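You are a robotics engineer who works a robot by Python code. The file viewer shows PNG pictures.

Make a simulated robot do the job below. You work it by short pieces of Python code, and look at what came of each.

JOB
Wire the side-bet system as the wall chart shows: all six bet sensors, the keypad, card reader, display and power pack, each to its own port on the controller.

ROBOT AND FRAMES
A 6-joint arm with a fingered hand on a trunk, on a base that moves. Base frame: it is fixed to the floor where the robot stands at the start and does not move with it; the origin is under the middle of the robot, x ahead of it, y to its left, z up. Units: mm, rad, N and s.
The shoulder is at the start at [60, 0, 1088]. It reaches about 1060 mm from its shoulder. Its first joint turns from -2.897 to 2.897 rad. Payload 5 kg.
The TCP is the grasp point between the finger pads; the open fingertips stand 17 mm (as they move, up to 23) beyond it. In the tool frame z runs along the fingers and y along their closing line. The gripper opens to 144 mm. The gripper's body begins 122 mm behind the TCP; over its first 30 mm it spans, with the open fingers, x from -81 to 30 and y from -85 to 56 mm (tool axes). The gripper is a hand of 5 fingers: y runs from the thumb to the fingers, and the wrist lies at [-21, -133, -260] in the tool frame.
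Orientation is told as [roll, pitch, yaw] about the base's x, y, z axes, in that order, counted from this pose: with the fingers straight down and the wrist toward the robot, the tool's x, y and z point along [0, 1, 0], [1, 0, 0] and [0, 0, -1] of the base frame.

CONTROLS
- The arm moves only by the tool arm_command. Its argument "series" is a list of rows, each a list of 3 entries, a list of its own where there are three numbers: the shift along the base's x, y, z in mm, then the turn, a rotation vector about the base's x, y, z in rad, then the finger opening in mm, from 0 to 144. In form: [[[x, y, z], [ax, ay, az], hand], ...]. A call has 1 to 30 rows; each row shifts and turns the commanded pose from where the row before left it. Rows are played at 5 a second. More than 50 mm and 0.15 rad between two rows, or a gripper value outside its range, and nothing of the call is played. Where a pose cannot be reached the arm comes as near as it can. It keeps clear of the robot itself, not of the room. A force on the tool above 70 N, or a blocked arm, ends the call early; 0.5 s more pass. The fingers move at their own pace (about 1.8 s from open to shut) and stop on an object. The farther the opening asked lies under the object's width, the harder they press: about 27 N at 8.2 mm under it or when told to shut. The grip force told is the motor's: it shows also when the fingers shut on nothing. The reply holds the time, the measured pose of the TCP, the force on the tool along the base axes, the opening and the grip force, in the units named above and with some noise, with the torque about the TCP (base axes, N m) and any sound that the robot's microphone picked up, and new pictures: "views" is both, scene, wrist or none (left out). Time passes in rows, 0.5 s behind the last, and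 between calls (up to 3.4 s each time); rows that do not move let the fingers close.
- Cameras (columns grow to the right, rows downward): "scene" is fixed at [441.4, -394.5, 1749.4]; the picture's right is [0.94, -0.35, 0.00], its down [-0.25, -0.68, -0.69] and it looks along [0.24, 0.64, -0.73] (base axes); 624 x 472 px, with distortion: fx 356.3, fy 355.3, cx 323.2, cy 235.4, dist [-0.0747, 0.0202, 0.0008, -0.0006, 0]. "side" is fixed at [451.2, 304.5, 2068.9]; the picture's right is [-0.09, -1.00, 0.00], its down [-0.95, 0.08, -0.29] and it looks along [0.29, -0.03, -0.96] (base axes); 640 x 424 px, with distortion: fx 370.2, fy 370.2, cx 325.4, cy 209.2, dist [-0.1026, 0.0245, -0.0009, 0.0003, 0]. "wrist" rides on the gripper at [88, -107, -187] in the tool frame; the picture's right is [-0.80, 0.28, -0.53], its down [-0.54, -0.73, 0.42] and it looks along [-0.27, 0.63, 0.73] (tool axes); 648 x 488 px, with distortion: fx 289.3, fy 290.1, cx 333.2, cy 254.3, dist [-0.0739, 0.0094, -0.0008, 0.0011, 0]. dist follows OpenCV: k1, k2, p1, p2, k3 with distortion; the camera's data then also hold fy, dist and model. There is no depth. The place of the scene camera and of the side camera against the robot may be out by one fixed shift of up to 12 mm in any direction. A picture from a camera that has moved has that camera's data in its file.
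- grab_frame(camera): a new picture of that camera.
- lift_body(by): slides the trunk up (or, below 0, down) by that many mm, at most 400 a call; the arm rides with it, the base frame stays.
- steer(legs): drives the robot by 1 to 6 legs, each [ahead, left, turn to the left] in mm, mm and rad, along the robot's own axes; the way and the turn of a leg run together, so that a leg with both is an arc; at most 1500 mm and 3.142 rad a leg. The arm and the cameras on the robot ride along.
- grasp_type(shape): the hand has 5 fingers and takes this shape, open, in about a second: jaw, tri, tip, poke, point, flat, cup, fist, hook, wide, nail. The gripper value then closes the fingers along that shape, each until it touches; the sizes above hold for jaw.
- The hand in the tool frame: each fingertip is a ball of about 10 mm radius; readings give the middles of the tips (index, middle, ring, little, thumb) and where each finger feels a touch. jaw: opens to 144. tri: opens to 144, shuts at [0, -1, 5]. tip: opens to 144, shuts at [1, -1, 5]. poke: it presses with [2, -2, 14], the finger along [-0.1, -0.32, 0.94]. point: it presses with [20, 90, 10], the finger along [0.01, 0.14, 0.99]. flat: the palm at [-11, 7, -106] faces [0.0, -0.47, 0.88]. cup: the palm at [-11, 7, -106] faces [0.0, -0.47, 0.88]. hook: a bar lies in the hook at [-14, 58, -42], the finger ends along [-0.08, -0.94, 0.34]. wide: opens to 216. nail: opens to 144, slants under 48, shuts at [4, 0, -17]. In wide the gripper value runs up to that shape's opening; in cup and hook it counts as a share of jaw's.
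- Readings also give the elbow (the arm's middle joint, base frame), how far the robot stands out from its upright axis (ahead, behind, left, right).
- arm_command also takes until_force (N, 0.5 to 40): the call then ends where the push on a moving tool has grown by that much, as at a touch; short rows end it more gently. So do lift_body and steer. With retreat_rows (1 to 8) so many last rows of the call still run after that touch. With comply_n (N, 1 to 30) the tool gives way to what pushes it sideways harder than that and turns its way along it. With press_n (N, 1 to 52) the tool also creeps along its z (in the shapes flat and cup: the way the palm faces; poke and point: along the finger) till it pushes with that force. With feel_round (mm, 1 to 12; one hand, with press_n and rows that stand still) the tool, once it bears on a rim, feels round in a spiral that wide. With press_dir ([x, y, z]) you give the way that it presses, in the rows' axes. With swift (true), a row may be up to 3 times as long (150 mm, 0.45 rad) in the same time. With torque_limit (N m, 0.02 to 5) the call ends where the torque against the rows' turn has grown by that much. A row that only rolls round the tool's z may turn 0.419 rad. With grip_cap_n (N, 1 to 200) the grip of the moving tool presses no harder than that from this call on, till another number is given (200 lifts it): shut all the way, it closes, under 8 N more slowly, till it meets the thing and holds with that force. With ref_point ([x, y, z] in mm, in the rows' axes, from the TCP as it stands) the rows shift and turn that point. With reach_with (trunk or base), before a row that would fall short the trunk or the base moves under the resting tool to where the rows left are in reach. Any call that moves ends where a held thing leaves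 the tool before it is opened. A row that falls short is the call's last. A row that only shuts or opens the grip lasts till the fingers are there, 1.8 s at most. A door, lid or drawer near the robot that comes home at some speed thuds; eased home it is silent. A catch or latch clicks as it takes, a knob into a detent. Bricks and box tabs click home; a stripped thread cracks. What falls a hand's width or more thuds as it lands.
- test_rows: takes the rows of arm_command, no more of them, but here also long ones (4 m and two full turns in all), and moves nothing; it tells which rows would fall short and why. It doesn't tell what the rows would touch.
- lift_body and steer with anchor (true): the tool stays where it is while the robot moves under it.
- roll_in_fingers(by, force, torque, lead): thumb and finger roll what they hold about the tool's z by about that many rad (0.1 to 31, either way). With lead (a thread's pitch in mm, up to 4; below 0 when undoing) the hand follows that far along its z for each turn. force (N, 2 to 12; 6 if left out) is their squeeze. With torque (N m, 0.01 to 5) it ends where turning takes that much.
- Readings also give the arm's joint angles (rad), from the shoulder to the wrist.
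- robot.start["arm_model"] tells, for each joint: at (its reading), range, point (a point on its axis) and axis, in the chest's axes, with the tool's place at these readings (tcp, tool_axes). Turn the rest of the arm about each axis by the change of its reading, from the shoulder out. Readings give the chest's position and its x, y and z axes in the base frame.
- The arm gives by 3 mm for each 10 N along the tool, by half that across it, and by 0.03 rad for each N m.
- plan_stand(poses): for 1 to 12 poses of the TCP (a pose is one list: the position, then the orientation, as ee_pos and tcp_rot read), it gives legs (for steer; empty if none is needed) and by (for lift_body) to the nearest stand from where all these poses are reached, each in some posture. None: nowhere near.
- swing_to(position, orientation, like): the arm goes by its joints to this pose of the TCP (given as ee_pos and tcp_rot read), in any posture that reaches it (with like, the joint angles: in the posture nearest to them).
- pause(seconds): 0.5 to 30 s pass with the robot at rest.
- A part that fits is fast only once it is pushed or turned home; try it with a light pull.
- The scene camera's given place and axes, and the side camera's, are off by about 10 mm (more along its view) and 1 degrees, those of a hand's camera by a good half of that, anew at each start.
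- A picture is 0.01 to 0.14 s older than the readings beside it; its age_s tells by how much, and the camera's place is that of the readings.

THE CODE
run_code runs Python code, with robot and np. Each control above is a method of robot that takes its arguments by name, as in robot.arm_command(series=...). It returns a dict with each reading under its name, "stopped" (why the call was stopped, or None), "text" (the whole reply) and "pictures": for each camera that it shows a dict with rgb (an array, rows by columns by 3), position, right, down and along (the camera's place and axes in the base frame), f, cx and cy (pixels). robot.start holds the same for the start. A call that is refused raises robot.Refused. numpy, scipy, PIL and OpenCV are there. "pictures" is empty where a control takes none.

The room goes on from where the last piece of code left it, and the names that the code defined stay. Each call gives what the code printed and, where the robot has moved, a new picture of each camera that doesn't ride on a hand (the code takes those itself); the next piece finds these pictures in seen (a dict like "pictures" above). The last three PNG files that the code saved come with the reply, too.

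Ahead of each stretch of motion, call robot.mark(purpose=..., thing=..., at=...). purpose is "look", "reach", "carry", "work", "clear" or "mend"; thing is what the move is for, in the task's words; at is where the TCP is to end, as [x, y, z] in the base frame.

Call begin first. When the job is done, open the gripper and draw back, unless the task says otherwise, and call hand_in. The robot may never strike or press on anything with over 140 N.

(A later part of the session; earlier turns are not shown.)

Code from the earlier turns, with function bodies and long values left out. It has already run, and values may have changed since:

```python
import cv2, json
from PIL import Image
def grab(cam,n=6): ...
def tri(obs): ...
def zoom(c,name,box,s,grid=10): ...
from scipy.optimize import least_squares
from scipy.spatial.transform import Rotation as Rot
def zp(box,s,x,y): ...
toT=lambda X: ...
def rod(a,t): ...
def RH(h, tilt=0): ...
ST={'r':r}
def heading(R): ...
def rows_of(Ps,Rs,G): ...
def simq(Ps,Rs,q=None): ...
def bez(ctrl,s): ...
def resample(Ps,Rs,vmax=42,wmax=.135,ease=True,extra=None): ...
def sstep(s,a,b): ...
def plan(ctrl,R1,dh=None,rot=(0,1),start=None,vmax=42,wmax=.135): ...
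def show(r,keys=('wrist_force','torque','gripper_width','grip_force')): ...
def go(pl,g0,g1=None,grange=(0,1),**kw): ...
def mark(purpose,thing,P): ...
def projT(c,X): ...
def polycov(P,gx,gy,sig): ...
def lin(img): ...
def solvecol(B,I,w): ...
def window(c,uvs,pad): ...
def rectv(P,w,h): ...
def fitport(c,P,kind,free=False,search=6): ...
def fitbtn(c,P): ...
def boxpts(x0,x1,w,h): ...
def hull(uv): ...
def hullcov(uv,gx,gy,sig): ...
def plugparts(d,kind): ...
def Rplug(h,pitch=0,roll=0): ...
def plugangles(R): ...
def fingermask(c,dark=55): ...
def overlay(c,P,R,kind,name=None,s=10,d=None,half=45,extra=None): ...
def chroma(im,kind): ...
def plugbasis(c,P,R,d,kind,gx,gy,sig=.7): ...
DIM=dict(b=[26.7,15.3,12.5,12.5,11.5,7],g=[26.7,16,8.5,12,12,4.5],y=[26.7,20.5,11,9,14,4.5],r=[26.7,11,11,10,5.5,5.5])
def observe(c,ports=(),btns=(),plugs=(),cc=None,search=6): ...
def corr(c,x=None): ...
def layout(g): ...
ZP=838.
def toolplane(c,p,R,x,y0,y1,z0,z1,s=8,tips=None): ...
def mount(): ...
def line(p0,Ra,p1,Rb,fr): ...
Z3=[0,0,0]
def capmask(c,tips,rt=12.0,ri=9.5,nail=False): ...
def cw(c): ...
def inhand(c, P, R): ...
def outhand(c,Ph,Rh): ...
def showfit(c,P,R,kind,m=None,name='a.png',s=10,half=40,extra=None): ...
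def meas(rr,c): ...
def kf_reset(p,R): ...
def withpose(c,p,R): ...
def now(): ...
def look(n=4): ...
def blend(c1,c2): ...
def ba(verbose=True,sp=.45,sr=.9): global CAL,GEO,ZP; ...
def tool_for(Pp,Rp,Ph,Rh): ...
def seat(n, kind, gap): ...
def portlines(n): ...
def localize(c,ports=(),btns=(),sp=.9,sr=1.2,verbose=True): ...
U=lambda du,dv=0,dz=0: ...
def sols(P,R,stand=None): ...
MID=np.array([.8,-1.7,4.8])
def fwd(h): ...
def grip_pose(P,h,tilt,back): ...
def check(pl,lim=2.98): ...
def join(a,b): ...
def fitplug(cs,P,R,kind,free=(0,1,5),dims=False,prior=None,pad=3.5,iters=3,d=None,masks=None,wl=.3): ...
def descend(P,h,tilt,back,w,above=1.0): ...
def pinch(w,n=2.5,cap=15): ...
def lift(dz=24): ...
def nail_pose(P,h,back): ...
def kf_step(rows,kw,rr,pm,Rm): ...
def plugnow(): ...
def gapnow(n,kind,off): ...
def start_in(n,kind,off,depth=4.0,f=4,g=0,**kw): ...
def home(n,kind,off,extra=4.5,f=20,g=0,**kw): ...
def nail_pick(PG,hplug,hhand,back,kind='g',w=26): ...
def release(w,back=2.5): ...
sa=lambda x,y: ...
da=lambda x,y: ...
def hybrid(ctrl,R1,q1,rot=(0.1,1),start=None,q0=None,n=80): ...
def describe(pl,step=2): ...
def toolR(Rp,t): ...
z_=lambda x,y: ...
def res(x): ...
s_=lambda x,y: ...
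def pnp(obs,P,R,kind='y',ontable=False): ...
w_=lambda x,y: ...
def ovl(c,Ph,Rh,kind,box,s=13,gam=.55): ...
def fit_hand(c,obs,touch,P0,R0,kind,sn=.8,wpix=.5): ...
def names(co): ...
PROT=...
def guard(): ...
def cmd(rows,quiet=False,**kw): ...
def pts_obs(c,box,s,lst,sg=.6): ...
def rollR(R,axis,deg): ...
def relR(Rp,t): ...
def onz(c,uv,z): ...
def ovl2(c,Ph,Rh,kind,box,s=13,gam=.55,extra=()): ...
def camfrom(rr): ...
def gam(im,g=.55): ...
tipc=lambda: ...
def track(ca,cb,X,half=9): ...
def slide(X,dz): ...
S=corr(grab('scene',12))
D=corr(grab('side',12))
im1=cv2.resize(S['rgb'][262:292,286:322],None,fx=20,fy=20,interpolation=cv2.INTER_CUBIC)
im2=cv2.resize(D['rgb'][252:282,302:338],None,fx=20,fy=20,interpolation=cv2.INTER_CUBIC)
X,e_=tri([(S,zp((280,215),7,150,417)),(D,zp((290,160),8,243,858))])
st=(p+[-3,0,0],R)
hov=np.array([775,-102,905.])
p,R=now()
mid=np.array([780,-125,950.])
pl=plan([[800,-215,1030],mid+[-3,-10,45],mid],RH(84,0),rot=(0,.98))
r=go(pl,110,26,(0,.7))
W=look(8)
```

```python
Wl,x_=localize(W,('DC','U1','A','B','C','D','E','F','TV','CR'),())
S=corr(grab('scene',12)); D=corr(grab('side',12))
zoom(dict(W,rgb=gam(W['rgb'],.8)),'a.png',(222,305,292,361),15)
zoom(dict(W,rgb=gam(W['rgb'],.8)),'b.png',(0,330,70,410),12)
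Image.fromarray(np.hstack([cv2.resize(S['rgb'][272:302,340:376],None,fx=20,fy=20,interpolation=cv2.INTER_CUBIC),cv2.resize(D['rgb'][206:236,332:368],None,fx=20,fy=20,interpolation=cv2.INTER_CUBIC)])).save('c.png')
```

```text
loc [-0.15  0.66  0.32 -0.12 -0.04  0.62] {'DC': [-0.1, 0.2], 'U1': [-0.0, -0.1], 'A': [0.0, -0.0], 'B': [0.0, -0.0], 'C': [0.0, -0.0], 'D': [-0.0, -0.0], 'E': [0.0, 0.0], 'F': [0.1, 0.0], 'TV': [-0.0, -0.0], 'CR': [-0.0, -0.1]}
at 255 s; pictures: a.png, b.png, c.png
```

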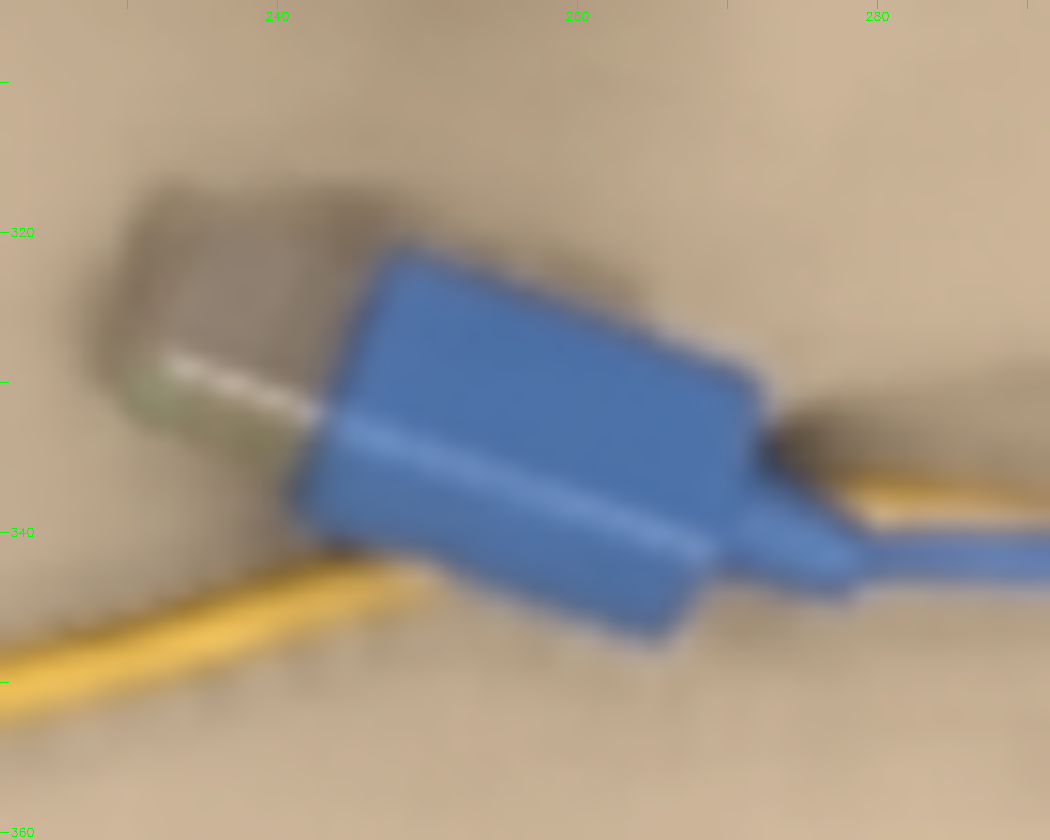

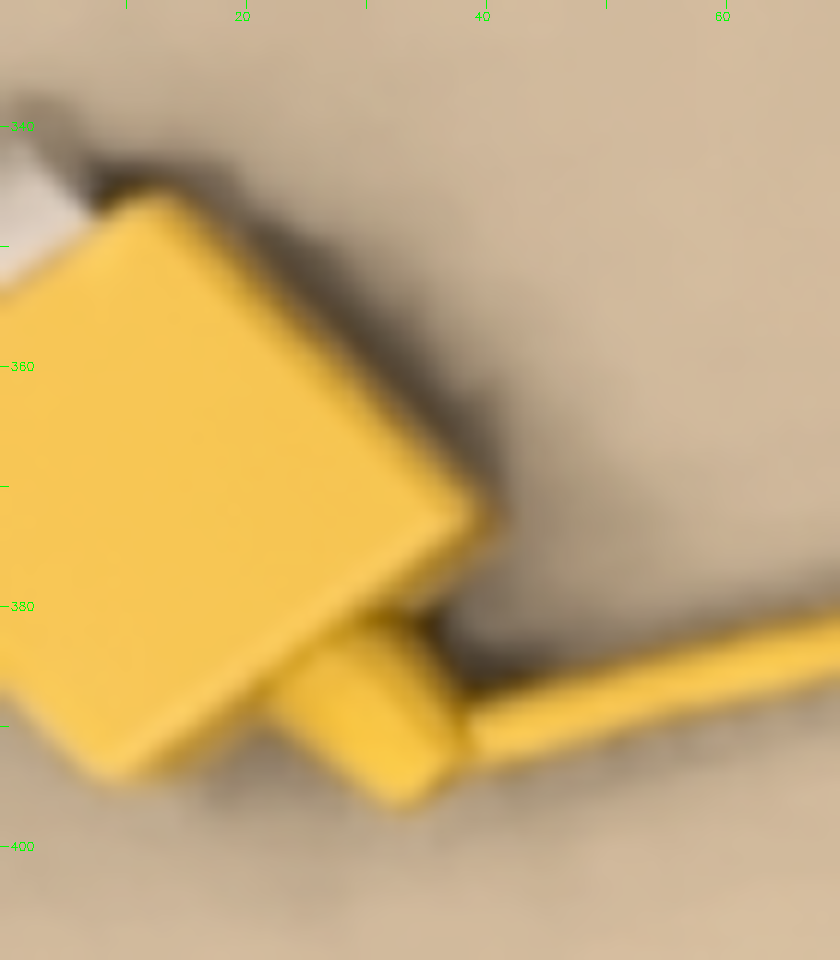

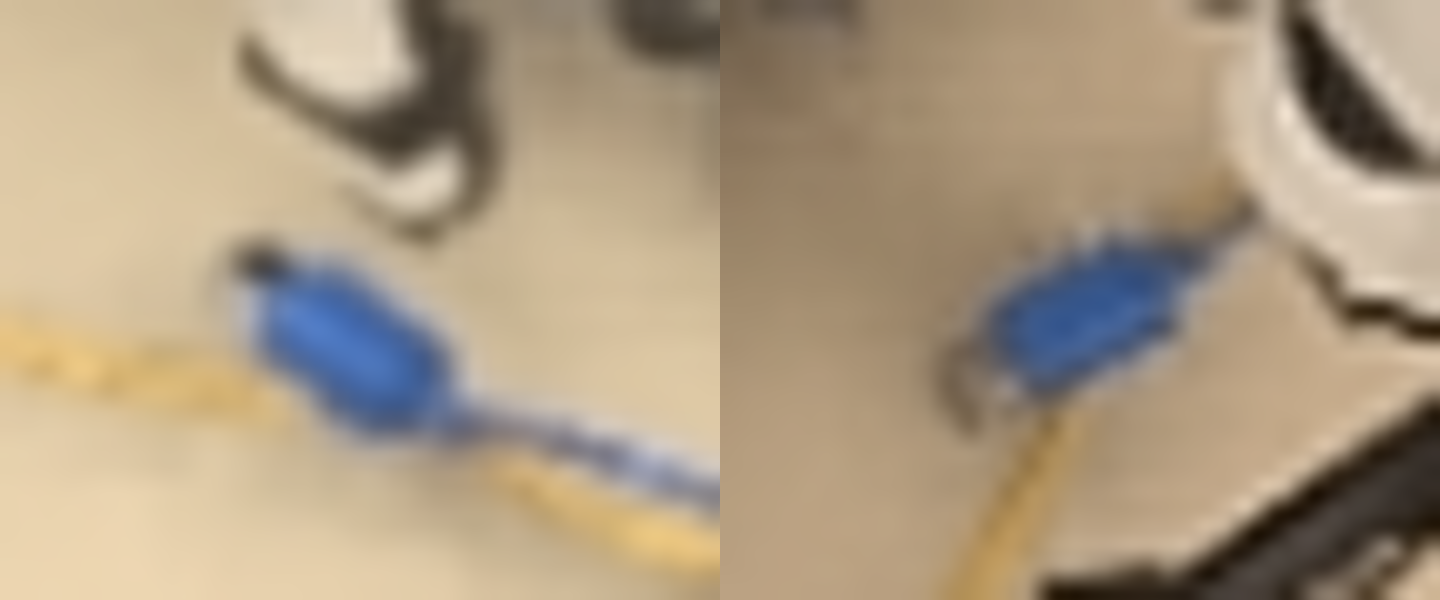

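```python
Lb,Wb_,Hb=DIM['b'][:3]
o1=pts_obs(Wl,(222,305),15,[((Lb/2,-Wb_/2,Hb/2),(398,232)),((-Lb/2,-Wb_/2,Hb/2),(772,378)),((-Lb/2,Wb_/2,Hb/2),(725,560)),((Lb/2,Wb_/2,Hb/2),(325,412)),((Lb/2,Wb_/2,-Hb/2),(280,515)),((-Lb/2,Wb_/2,-Hb/2),(662,660)),((-Lb/2-10,0,0),(862,565)),((Lb/2+12.5,5.75,3.5),(155,355))],.5)
o2=pts_obs(S,(340,272),20,[((0,0,0),(352,352))],.4); o3=pts_obs(D,(332,206),20,[((0,0,0),(1088-720,318))],.4)
Pb,Rb,f_=pnp([o1,o2,o3],np.array([777,-96,855.]),Rplug(92,-12,0),'b'); print(Pb,plugangles(Rb),f_.round(1))
print((Pb+np.vstack(plugparts(DIM['b'],'b')[:2])@Rb.T)[:,2].round(1))
zm=[np.zeros(c_['rgb'].shape[:2],bool) for c_ in (Wl,S,D)]
Pb2,Rb2,_,q_=fitplug([Wl,S,D],Pb,Rb,'b',free=range(6),masks=zm,iters=1); print(Pb2,plugangles(Rb2),q_)
print((Pb2+np.vstack(plugparts(DIM['b'],'b')[:2])@Rb2.T)[:,2].round(1))
Image.fromarray(np.hstack([overlay(Wl,Pb,Rb,'b',s=12,half=30),overlay(Wl,Pb2,Rb2,'b',s=12,half=30)])).save('a.png')
```

```text
[776.97 -95.15 855.75] [ 89.08 -10.34  19.32] [ 1.1  0.9 -0.  -0.2 -1.2 -0.3  1.1  0.7  1.1  0.8  0.  -0.5 -0.9  0.1 -0.7 -0.9 -0.  -0.8 -0.5  0.2 -0.   0.   0.   0.3 -0.  -0.   0. ]
[850.  861.2 855.  866.2 845.3 856.5 850.3 861.5 848.3 854.8 852.  858.5 846.  852.5 849.8 856.3]
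[776.92 -94.69 855.59] [90.44 -7.02  1.32] 0.941850862570819
[851.1 863.  851.4 863.3 847.8 859.8 848.2 860.1 850.4 857.3 850.6 857.6 848.8 855.8 849.1 856.1]
at 255 s; pictures: a.png
```

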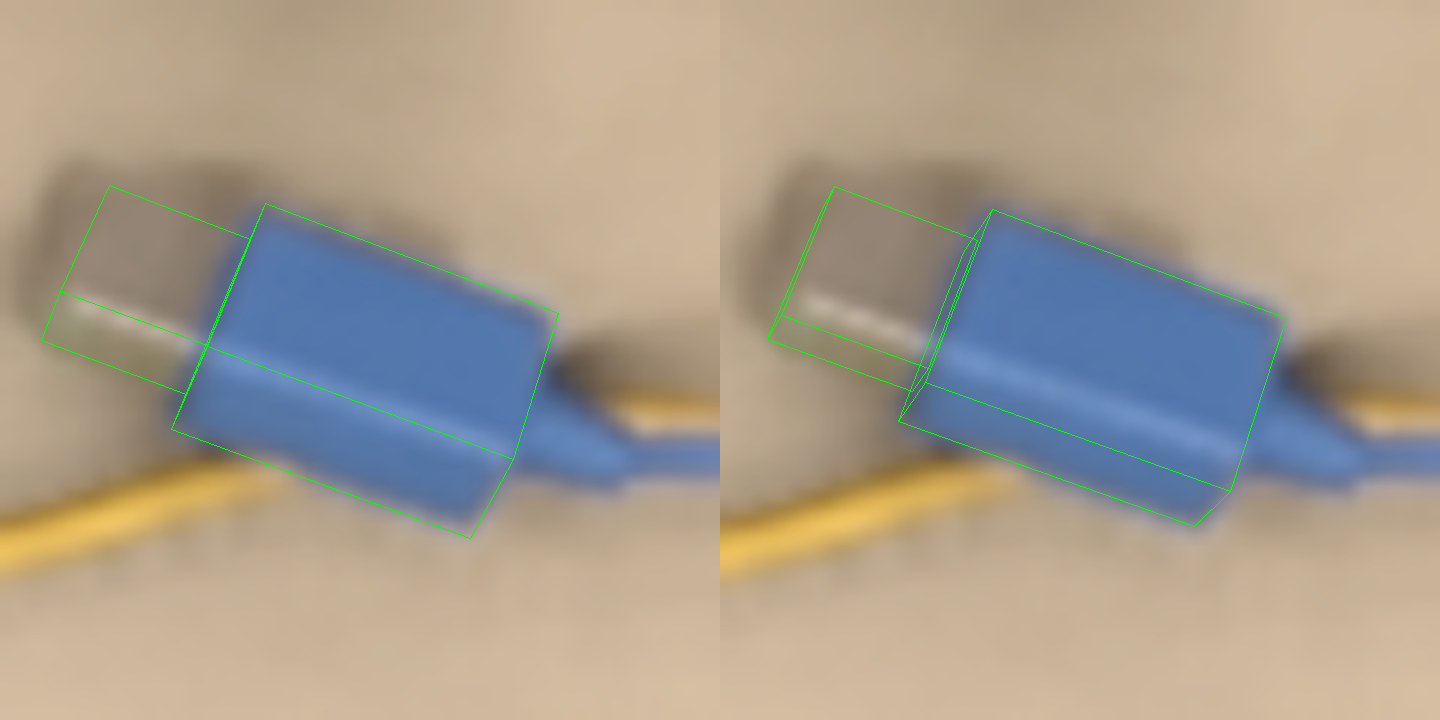

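```python
Pb=np.array([777,-95.1,855.])-x_[:3]*[1,1,0]; Rb=Rplug(89.5,-11,19)
Rg=toolR(Rplug(89.5,-11,16),19); Pg=Pb+Rb@[-5.5,0,2.6]; pg=Pg-Rg@MID; print(pg,Pg)
p,R=now(); hov=pg-Rg[:,2]*20
pl=plan([hov+[0,-6,35],hov],Rg,vmax=24); check(pl); print(robot.test_rows(series=rows_of(pl[0],pl[1],[22]*len(pl[0])))['text'])
r=go(pl,25,22)
W=look(8); Wh=W; Image.fromarray(cv2.resize(W['rgb'],None,fx=2,fy=2,interpolation=cv2.INTER_CUBIC)).save('w.png')
overlay(W,Pb,Rb,'b','a.png',s=13,half=36)
```

```text
[ 780.76 -102.3   862.48] [ 777.96 -100.7   858.46]
rows 5 maxerr 0.0 max dq 0.11 qmax [ 0.61  0.45  2.03  0.6   0.77 -0.97] qmin [ 0.57  0.19  1.8   0.25  0.52 -1.24] end [ 0.57  0.45  1.8   0.25  0.77 -0.97]
every row is in reach
fingertips at the last pose, as now bent (base frame): [[790.0, 191.0, 869.0], [790.0, 168.0, 945.0], [795.0, 144.0, 955.0], [801.0, 127.0, 962.0], [749.0, 177.0, 884.0]]
t 256.9 stop None | tcp [ 786.46 -104.85  881.32] h 84.28 z-axis [-14.88   8.52] | [-0.7, 0.1, -0.3] [0.01, -0.04, -0.01] 22.7 0.1 q [ 0.56  0.45  1.79  0.25  0.77 -0.96]
    ["joints allow a turn about the tool's z of: [2.793, -1.571]"]
at 257 s; pictures: scene, side, w.png, a.png
```

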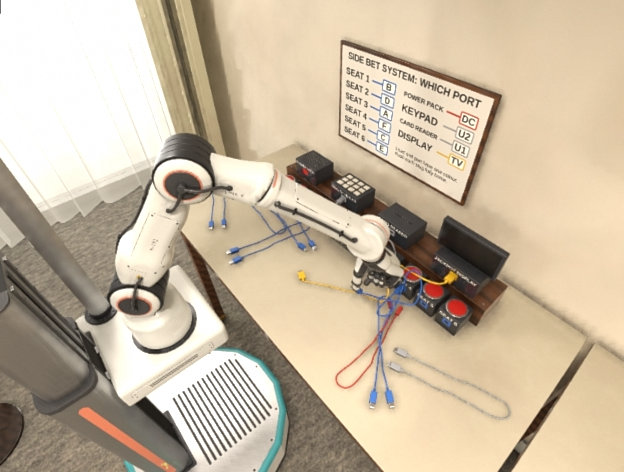

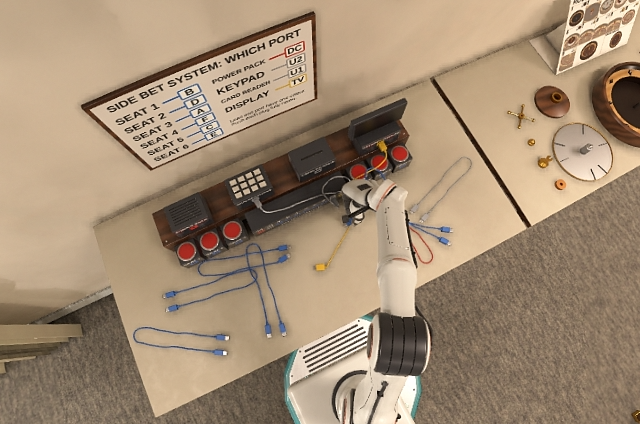

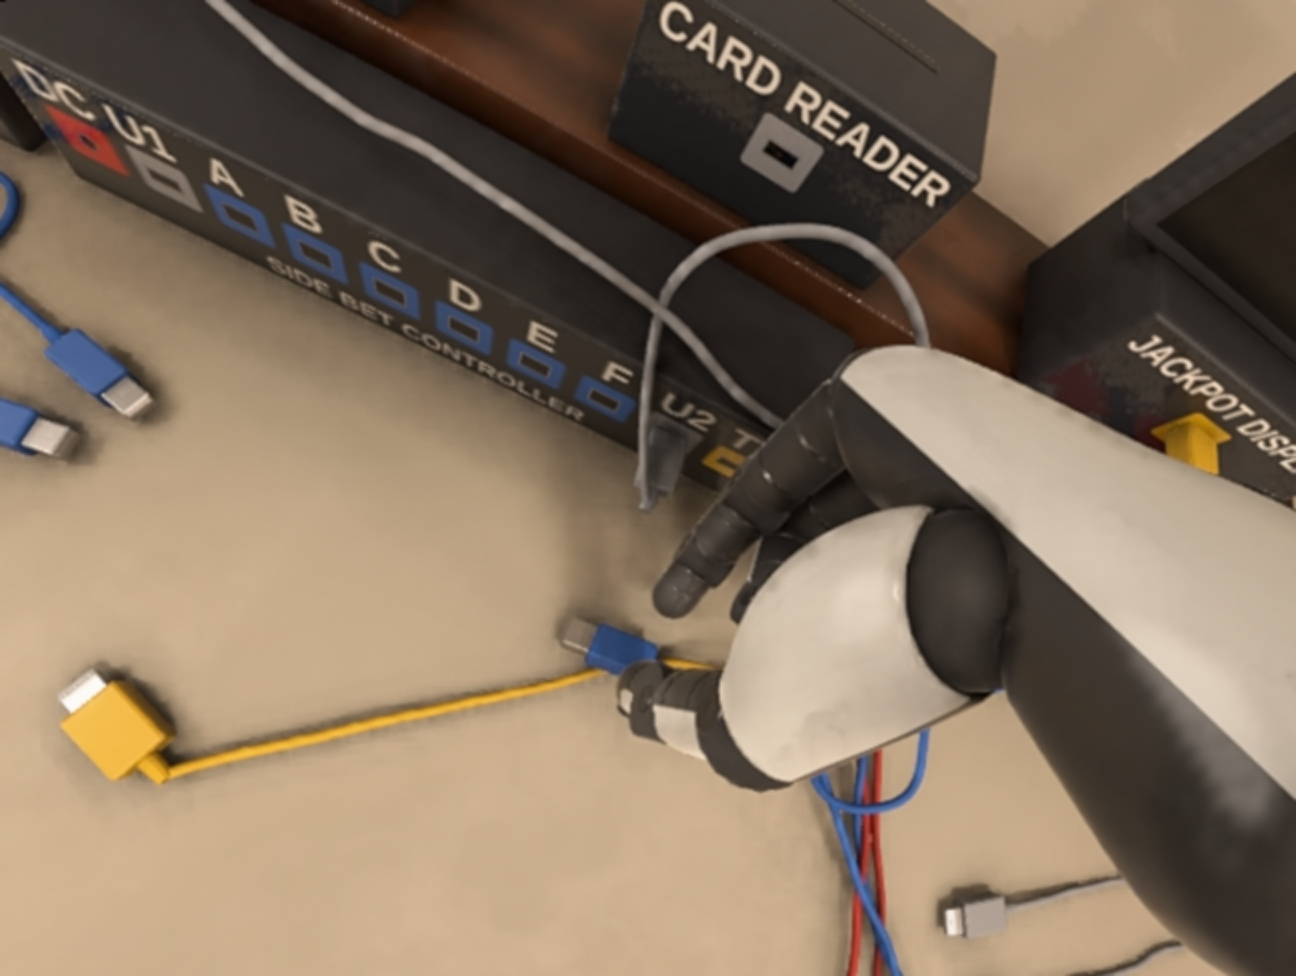

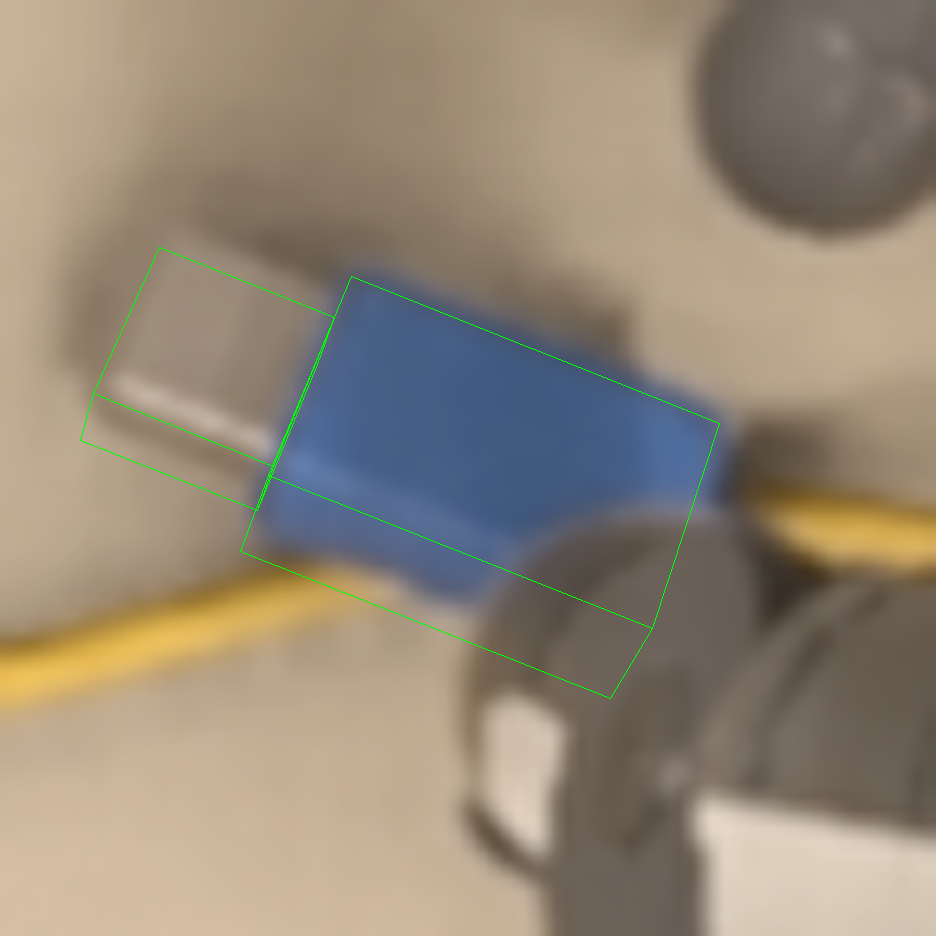

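```python
Wl_a=Wl
Wl,x_=localize(W,('U1','A','B','C','D','E','F','CR'),())
m=capmask(W,ST['r']['fingertips'],12,9)
P0_=Pb+[0,.6,0]
Pa,Ra,_,q_=fitplug([Wl_a,Wl],P0_,Rb,'b',free=(0,1,2,4,5),masks=[np.zeros_like(m),m],iters=2); print(Pa,plugangles(Ra),q_,(Pa+np.vstack(plugparts(DIM['b'],'b')[:2])@Ra.T)[:,2].round(1))
Pa2,Ra2,_,q_=fitplug([Wl_a,Wl],P0_,Rb,'b',free=(0,1,5),masks=[np.zeros_like(m),m],iters=2); print(Pa2,plugangles(Ra2),q_,(Pa2+np.vstack(plugparts(DIM['b'],'b')[:2])@Ra2.T)[:,2].round(1))
Image.fromarray(np.vstack([np.hstack([overlay(c_,Pa,Ra,'b',s=9,half=32) for c_ in (Wl_a,Wl)]),np.hstack([overlay(c_,Pa2,Ra2,'b',s=9,half=32) for c_ in (Wl_a,Wl)])])).save('a.png')
```

```text
loc [-1.    0.57  0.21  1.19  0.01 -0.52] {'U1': [-0.0, -0.2], 'A': [0.0, -0.0], 'B': [0.0, 0.0], 'C': [-0.1, 0.0], 'D': [-0.1, 0.1], 'E': [0.0, 0.2], 'F': [0.1, 0.4], 'CR': [-0.0, 0.2]}
[778.07 -96.35 851.94] [ 85.35 -22.83  17.8 ] 1.0603594690757352 [849.6 860.1 853.9 864.5 839.4 849.9 843.7 854.3 842.1 848.3 845.4 851.5 837.3 843.4 840.5 846.7]
[777.33 -95.14 855.  ] [ 87.32 -11.73  18.57] 1.1608246045456077 [849.7 860.8 854.5 865.6 844.4 855.5 849.2 860.3 847.3 853.8 850.9 857.4 844.7 851.2 848.3 854.8]
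at 257 s; pictures: a.png
```

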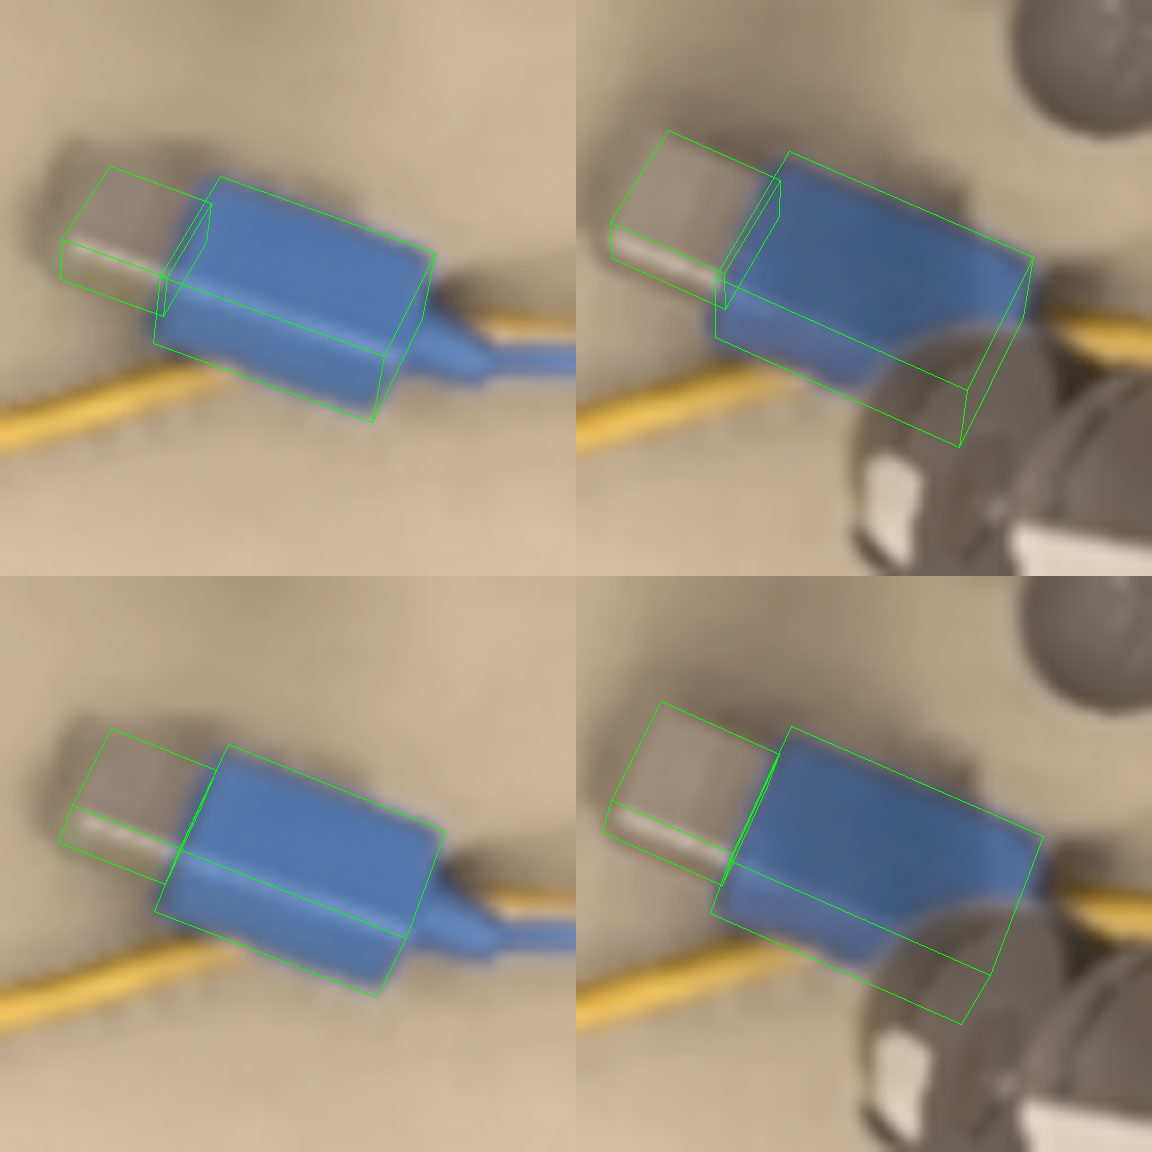

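```python
Pb=Pa2-x_[:3]; Pb[2]=854.7; Rb=Rplug(88.3,-11.5,19)
Rg=toolR(Rplug(88.3,-11.5,16),19); Pg=Pb+Rb@[-5.3,0,2.8]; pg=Pg-Rg@MID; p,R=now(); print(pg,p)
Ps,Rs,_=line(p,R,pg,Rg,[.3,.62,.88,1]); lat=(pg-p)-Rg[:,2]*((pg-p)@Rg[:,2]); Ps[1:]+=lat*np.array([.4,.38,.12,0])[:,None]
r=cmd(rows_of(Ps,Rs,[22]*5),until_force=2.5)
Wa=look(6)
r=cmd([[Z3,Z3,0],[Z3,Z3,0],[Z3,Z3,0]],grip_cap_n=200); print(r['fingertips'])
W=look(8); Wg=W
Image.fromarray(np.hstack([overlay(Wa,Pb,Rb,'b',s=10,half=36),overlay(W,Pb,Rb,'b',s=10,half=36)])).save('a.png')
```

```text
[ 781.87 -102.03  862.38] [ 786.46 -104.85  881.32]
t 258.8 stop None | tcp [ 781.79 -102.1   862.41] h 83.15 z-axis [-14.64   8.37] | [1.2, 1.3, 1.0] [0.03, -0.04, 0.03] 22.1 0.0 q [ 0.56  0.46  1.83  0.3   0.7  -0.97]
    ['touch: [[4.8, 22.5, 18.1], -, -, -, -]', "joints allow a turn about the tool's z of: [2.793, -1.571]"]
t 260.5 stop None | tcp [ 781.64 -102.19  862.42] h 83.18 z-axis [-14.6    8.38] | [-0.1, -0.3, -0.1] [-0.01, 0.03, -0.01] 10.5 26.4 q [ 0.56  0.46  1.83  0.3   0.7  -0.97]
    ['mean force: [0.11, -0.17, 0.42]', 'touch: [[0.3, 9.2, 5.1], -, -, -, [1.4, -7.4, 4.9]]', "joints allow a turn about the tool's z of: [2.793, -1.571]"]
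[[2.9, 14.8, 6.2], [-12.2, -5.0, -80.2], [-35.8, -7.0, -91.2], [-52.0, -9.2, -97.9], [0.1, -16.0, 4.0]]
at 261 s; pictures: scene, side, a.png
```

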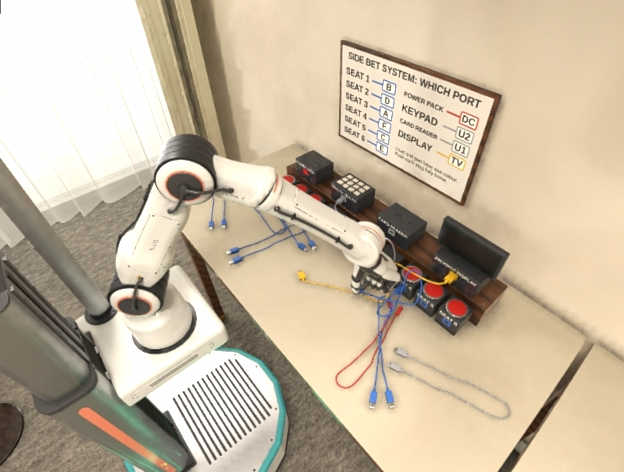

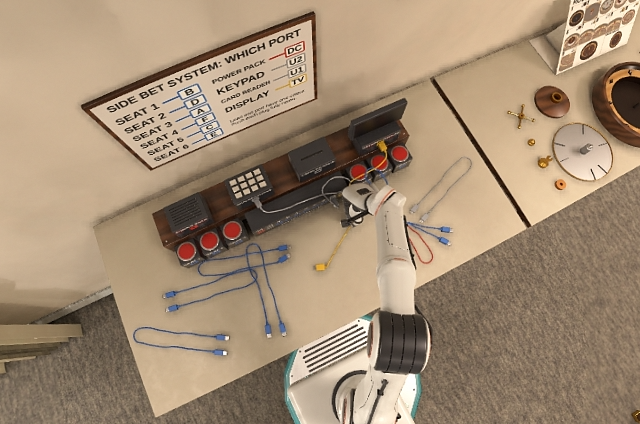

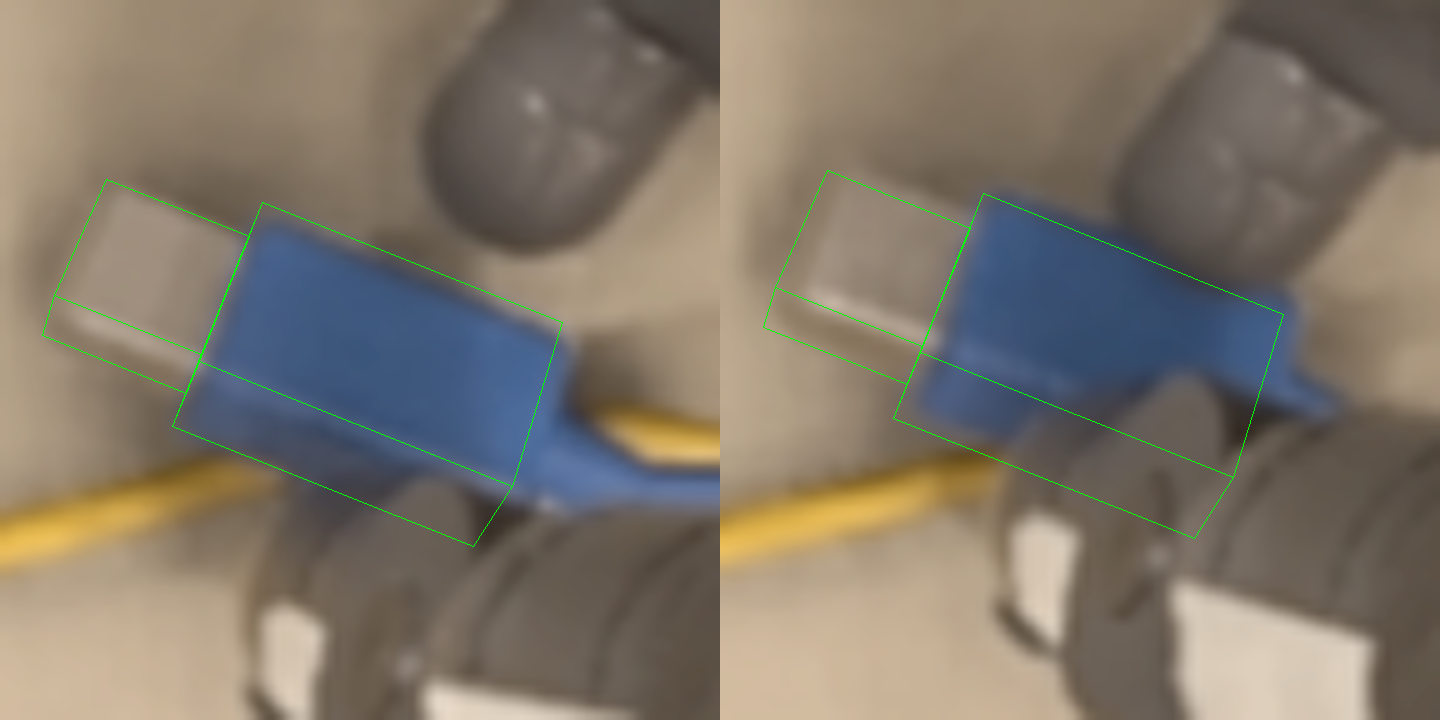

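```python
Wl,x_=localize(W,('U1','A','B','C','D','E','CR'),())
m=capmask(W,ST['r']['fingertips'],13,9)
Pa,Ra,_,q_=fitplug(Wl,Pb+x_[:3]+[1.5,-1,0],Rplug(88.3,-11.5,21),'b',free=(0,1,5),masks=[m],iters=2); print(Pa,plugangles(Ra),q_,(Pa+np.vstack(plugparts(DIM['b'],'b')[:2])@Ra.T)[:,2].round(1))
Ph,Rh=inhand(Wl,Pa,Ra); print(Ph, 'station',Ph+Rh@[-5.3,0,2.8])
zoom(dict(W,rgb=gam(W['rgb'],.7)),'a.png',(285,290,350,345),16); showfit(Wl,Pa,Ra,'b',m,name='b.png',s=13,half=34)
```

```text
loc [-1.35  0.95  0.56  1.36 -0.01  0.21] {'U1': [-0.2, -0.2], 'A': [0.0, 0.0], 'B': [0.1, 0.1], 'C': [0.1, 0.0], 'D': [0.1, 0.1], 'E': [0.1, 0.1], 'CR': [-0.2, 0.2]}
[778.9  -95.39 855.26] [94.59 -9.05 22.12] 1.1618026737270837 [849.  859.9 854.7 865.7 844.8 855.8 850.6 861.5 847.8 854.3 852.1 858.5 845.9 852.3 850.2 856.6]
[4.86 0.5  8.57] station [0.78 1.36 4.27]
at 261 s; pictures: a.png, b.png
```

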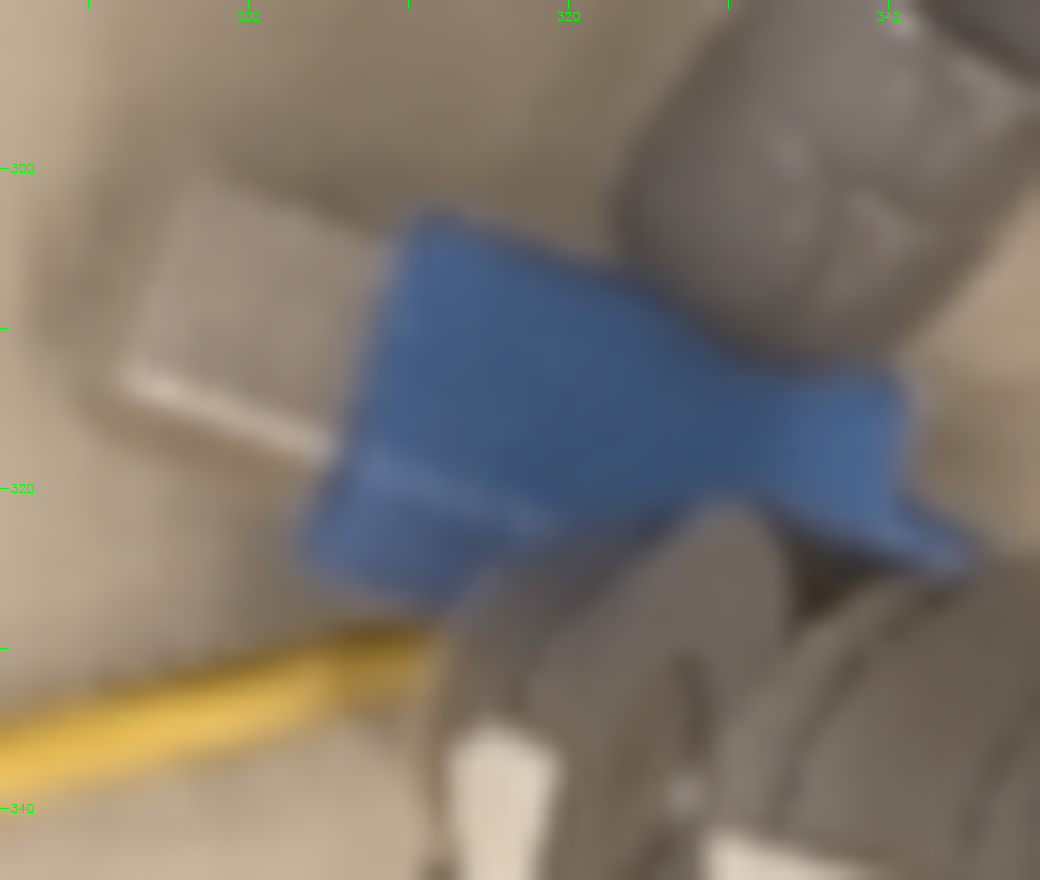

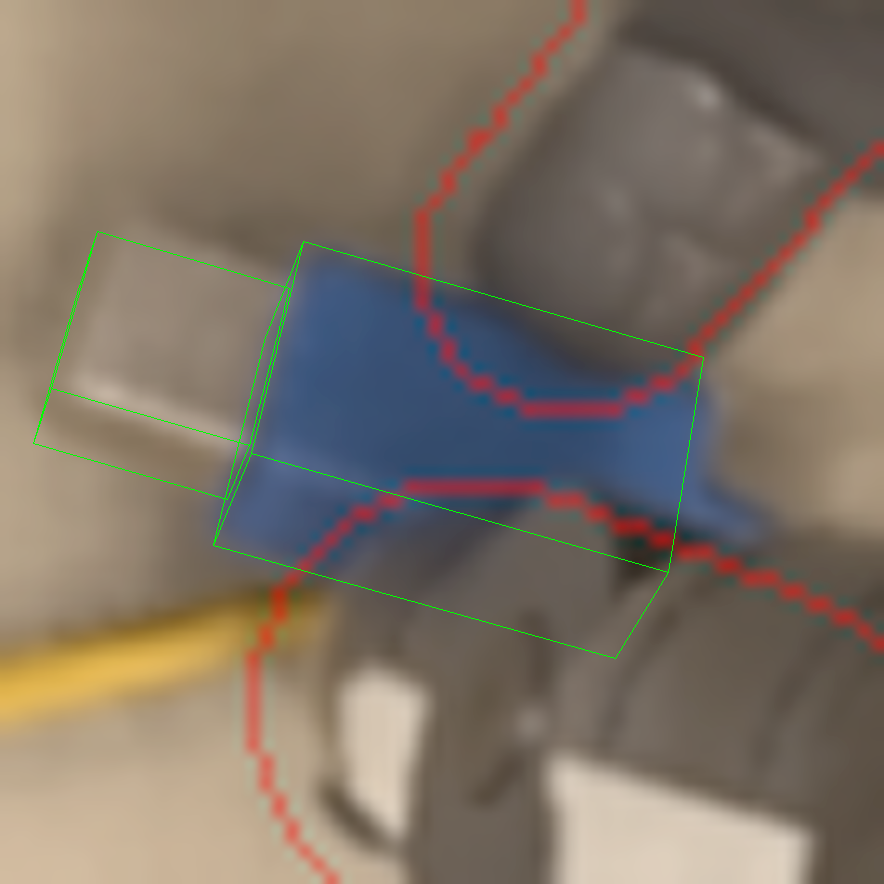

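```python
def pnp2(obs,P,ang,kind,sP=(30,30,30),sA=(30,30,30),table=None,extra=None):
    allp=np.vstack(plugparts(DIM[kind],kind)[:2]); P=np.array(P,float); ang=np.array(ang,float)
    def res(x):
        R2=Rplug(*(ang+x[3:])); P2=P+x[:3]
        e=[((projT(c,P2+np.array(pts,float)@R2.T)-np.array(uv))/s).ravel() for c,pts,uv,s in obs]+[x[:3]/sP,x[3:]/sA]
        if table: e.append([((P2+allp@R2.T)[:,2].min()-ZP)/table])
        if extra: e.append(extra(P2,R2))
        return np.concatenate(e)
    so=least_squares(res,np.zeros(6),loss='soft_l1'); return P+so.x[:3],Rplug(*(ang+so.x[3:])),so.fun
def CN(kind,s):  # corner by name: b/t (body, tip) + f/r (front, rear) + n/x (near=left, far=right) + u/d (up, down); 'rel' = relief end
    L,Wd,H,l,w,h=DIM[kind]
    if s=='rel': return (-L/2-10,0,0)
    if s[0]=='b': return (L/2 if s[1]=='f' else -L/2,(Wd if s[2]=='n' else -Wd)/2,(H if s[3]=='u' else -H)/2)
    return (L/2+l if s[1]=='f' else L/2,(w if s[2]=='n' else -w)/2,(h if s[3]=='u' else -h)/2)
def pobs(c,box,s,kind,sg=.5,**kw): return (c,[CN(kind,k) for k in kw],[zp(box,s,*v) for v in kw.values()],sg)
o1=pobs(Wl,(285,290),16,'b',bfxu=(412,200),brxu=(912,368),bfnu=(338,452),bfnd=(288,568),tfnu=(100,370),tfxu=(178,160))
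Pa,Ra,f_=pnp2([o1],Pa,(90,-11.5,21),'b',sA=(10,2.5,3),table=.4); print(Pa,plugangles(Ra),f_.round(1))
Ph,Rh=inhand(Wl,Pa,Ra); print(Ph,'station',Ph+Rh@[-5.3,0,2.8],'tip',Ph+Rh@[25.65,0,0])
off=-x_[:3]*[1,1,1]*.7
pt,Rt_=tool_for(seat('F','b',14)+off,np.eye(3),Ph,Rh); p,R=now(); print(pt,heading(Rt_))
pl=plan([p+[0,0,45],[775,-55,905],pt+[-35,0,8],pt],Rt_,rot=(.12,.88),vmax=30); ok=check(pl); describe(pl,3)
overlay(Wl,Pa,Ra,'b','b.png',s=13,half=34)
```

```text
[778.67 -95.91 854.73] [ 91.04 -11.2   20.72] [ 1.3 -0.1 -0.7  0.1 -0.2  0.3  0.7 -0.4 -0.  -1.1 -0.8  1.8 -0.  -0.  -0.   0.1  0.1 -0.1  0.1]
[4.26 0.47 9.06] station [0.22 0.91 4.66] tip [28.4  -0.67 17.66]
[825.61 -41.98 885.09] -0.9896765783267474
rows 15 maxerr 0.0 max dq 0.72 qmax [0.56 0.46 2.26 0.33 0.9  2.42] qmin [ 0.04  0.17  1.83 -1.49  0.2  -0.97] end [ 0.04  0.36  2.1  -1.46  0.9   2.41]
0 [ 782. -102.  862.] h 83 lean 17 wrist [ 718. -150. 1144.] cam [ 737.  -34. 1080.] [ 0.56  0.46  1.83  0.3   0.7  -0.97]
3 [781. -86. 894.] h 72 lean 16 wrist [ 695. -124. 1171.] cam [ 739.  -13. 1111.] [ 0.54  0.34  1.94  0.31  0.61 -0.72]
6 [783. -72. 899.] h 51 lean 14 wrist [ 661.  -72. 1165.] cam [ 749.   14. 1112.] [ 0.48  0.22  2.12  0.22  0.31 -0.1 ]
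9 [786. -60. 898.] h 30 lean 15 wrist [ 650.   -2. 1151.] cam [ 768.   41. 1107.] [ 0.34  0.17  2.25 -1.13  0.27  1.71]
12 [795. -50. 895.] h 9 lean 18 wrist [ 674.   74. 1131.] cam [ 802.   67. 1096.] [ 0.14  0.22  2.24 -1.49  0.67  2.33]
15 [826. -42. 885.] h -1 lean 20 wrist [ 725.  113. 1112.] cam [ 850.   80. 1082.] [ 0.04  0.36  2.1  -1.46  0.9   2.41]
at 261 s; pictures: b.png
```

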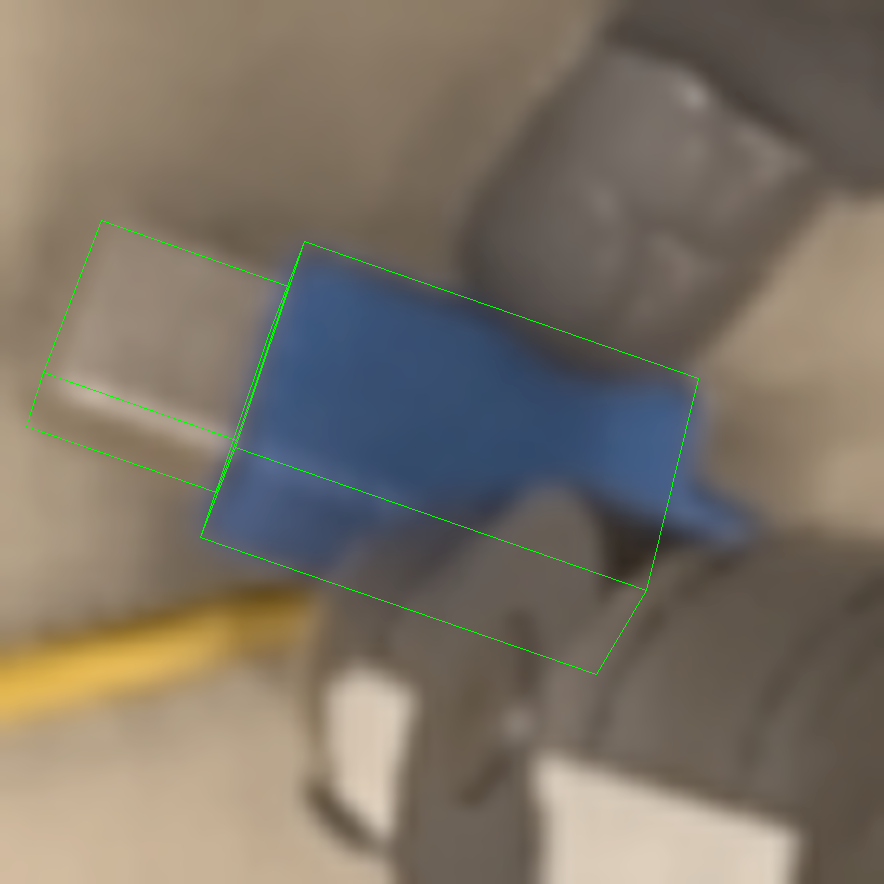

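```python
def plan(ctrl,R1,dh=None,rot=(0,1),start=None,vmax=42,wmax=.135,bump=(0,0)):
    p0,Ra=start if start is not None else now(); s=np.linspace(0,1,121)
    Ps=bez([p0]+list(ctrl),s); f=sstep(s,*rot) if rot!=(0,1) else s
    if dh is None: dh=(heading(R1)-heading(Ra)+180)%360-180
    Z=lambda a: rod(np.array([0,0,1.]),np.radians(a))
    rv=Rot.from_matrix((Z(dh)@Ra).T@R1).as_rotvec()
    Rs=[Z(dh*x)@Ra@Rot.from_rotvec(rv*x).as_matrix()@Rot.from_rotvec(np.radians([bump[0],bump[1],0])*np.sin(np.pi*x)).as_matrix() for x in f]
    return resample(Ps,Rs,vmax,wmax)
PROT['plan']=plan
pl=plan([p+[0,0,45],[775,-55,905],pt+[-35,0,8],pt],Rt_,rot=(.12,.88),vmax=30,bump=(0,-11)); ok=check(pl); print(simq(pl[0],pl[1])[0][:,4].round(2))
mark('carry','seat 4 lead to controller port F',pt)
if ok:
    r=go(pl,0); print(r['fingertips'])
    W=look(8); Image.fromarray(gam(cv2.resize(W['rgb'],None,fx=2,fy=2,interpolation=cv2.INTER_CUBIC),.75)).save('w.png')
    box=(278,285,352,345)
    Image.fromarray(np.hstack([ovl2(Wg,Ph,Rh,'b',box,10,.7),ovl2(W,Ph,Rh,'b',box,10)])).save('a.png')
```

```text
rows 15 maxerr 0.0 max dq 0.42 qmax [0.56 0.46 2.19 0.3  0.9  2.42] qmin [ 0.04  0.21  1.83 -1.47  0.4  -0.97] end [ 0.04  0.36  2.1  -1.46  0.9   2.41]
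[0.7  0.72 0.68 0.56 0.46 0.41 0.4  0.43 0.48 0.54 0.6  0.67 0.75 0.84 0.9  0.9 ]
t 264.0 stop None | tcp [825.35 -42.15 884.53] h -0.99 z-axis [19.19 -4.91] | [0.2, 0.0, 0.3] [0.03, 0.01, 0.0] 10.5 27.1 q [ 0.04  0.36  2.1  -1.46  0.9   2.41]
    ['touch: [[0.8, 8.7, 3.9], -, -, -, [0.7, -6.6, 4.0]]', "joints allow a turn about the tool's z of: [2.443, -0.873]"]
[[2.9, 14.8, 6.2], [-12.5, -4.1, -83.0], [-34.9, -6.8, -93.3], [-52.1, -7.5, -99.6], [0.1, -16.0, 4.0]]
at 264 s; pictures: scene, side, w.png, a.png
```

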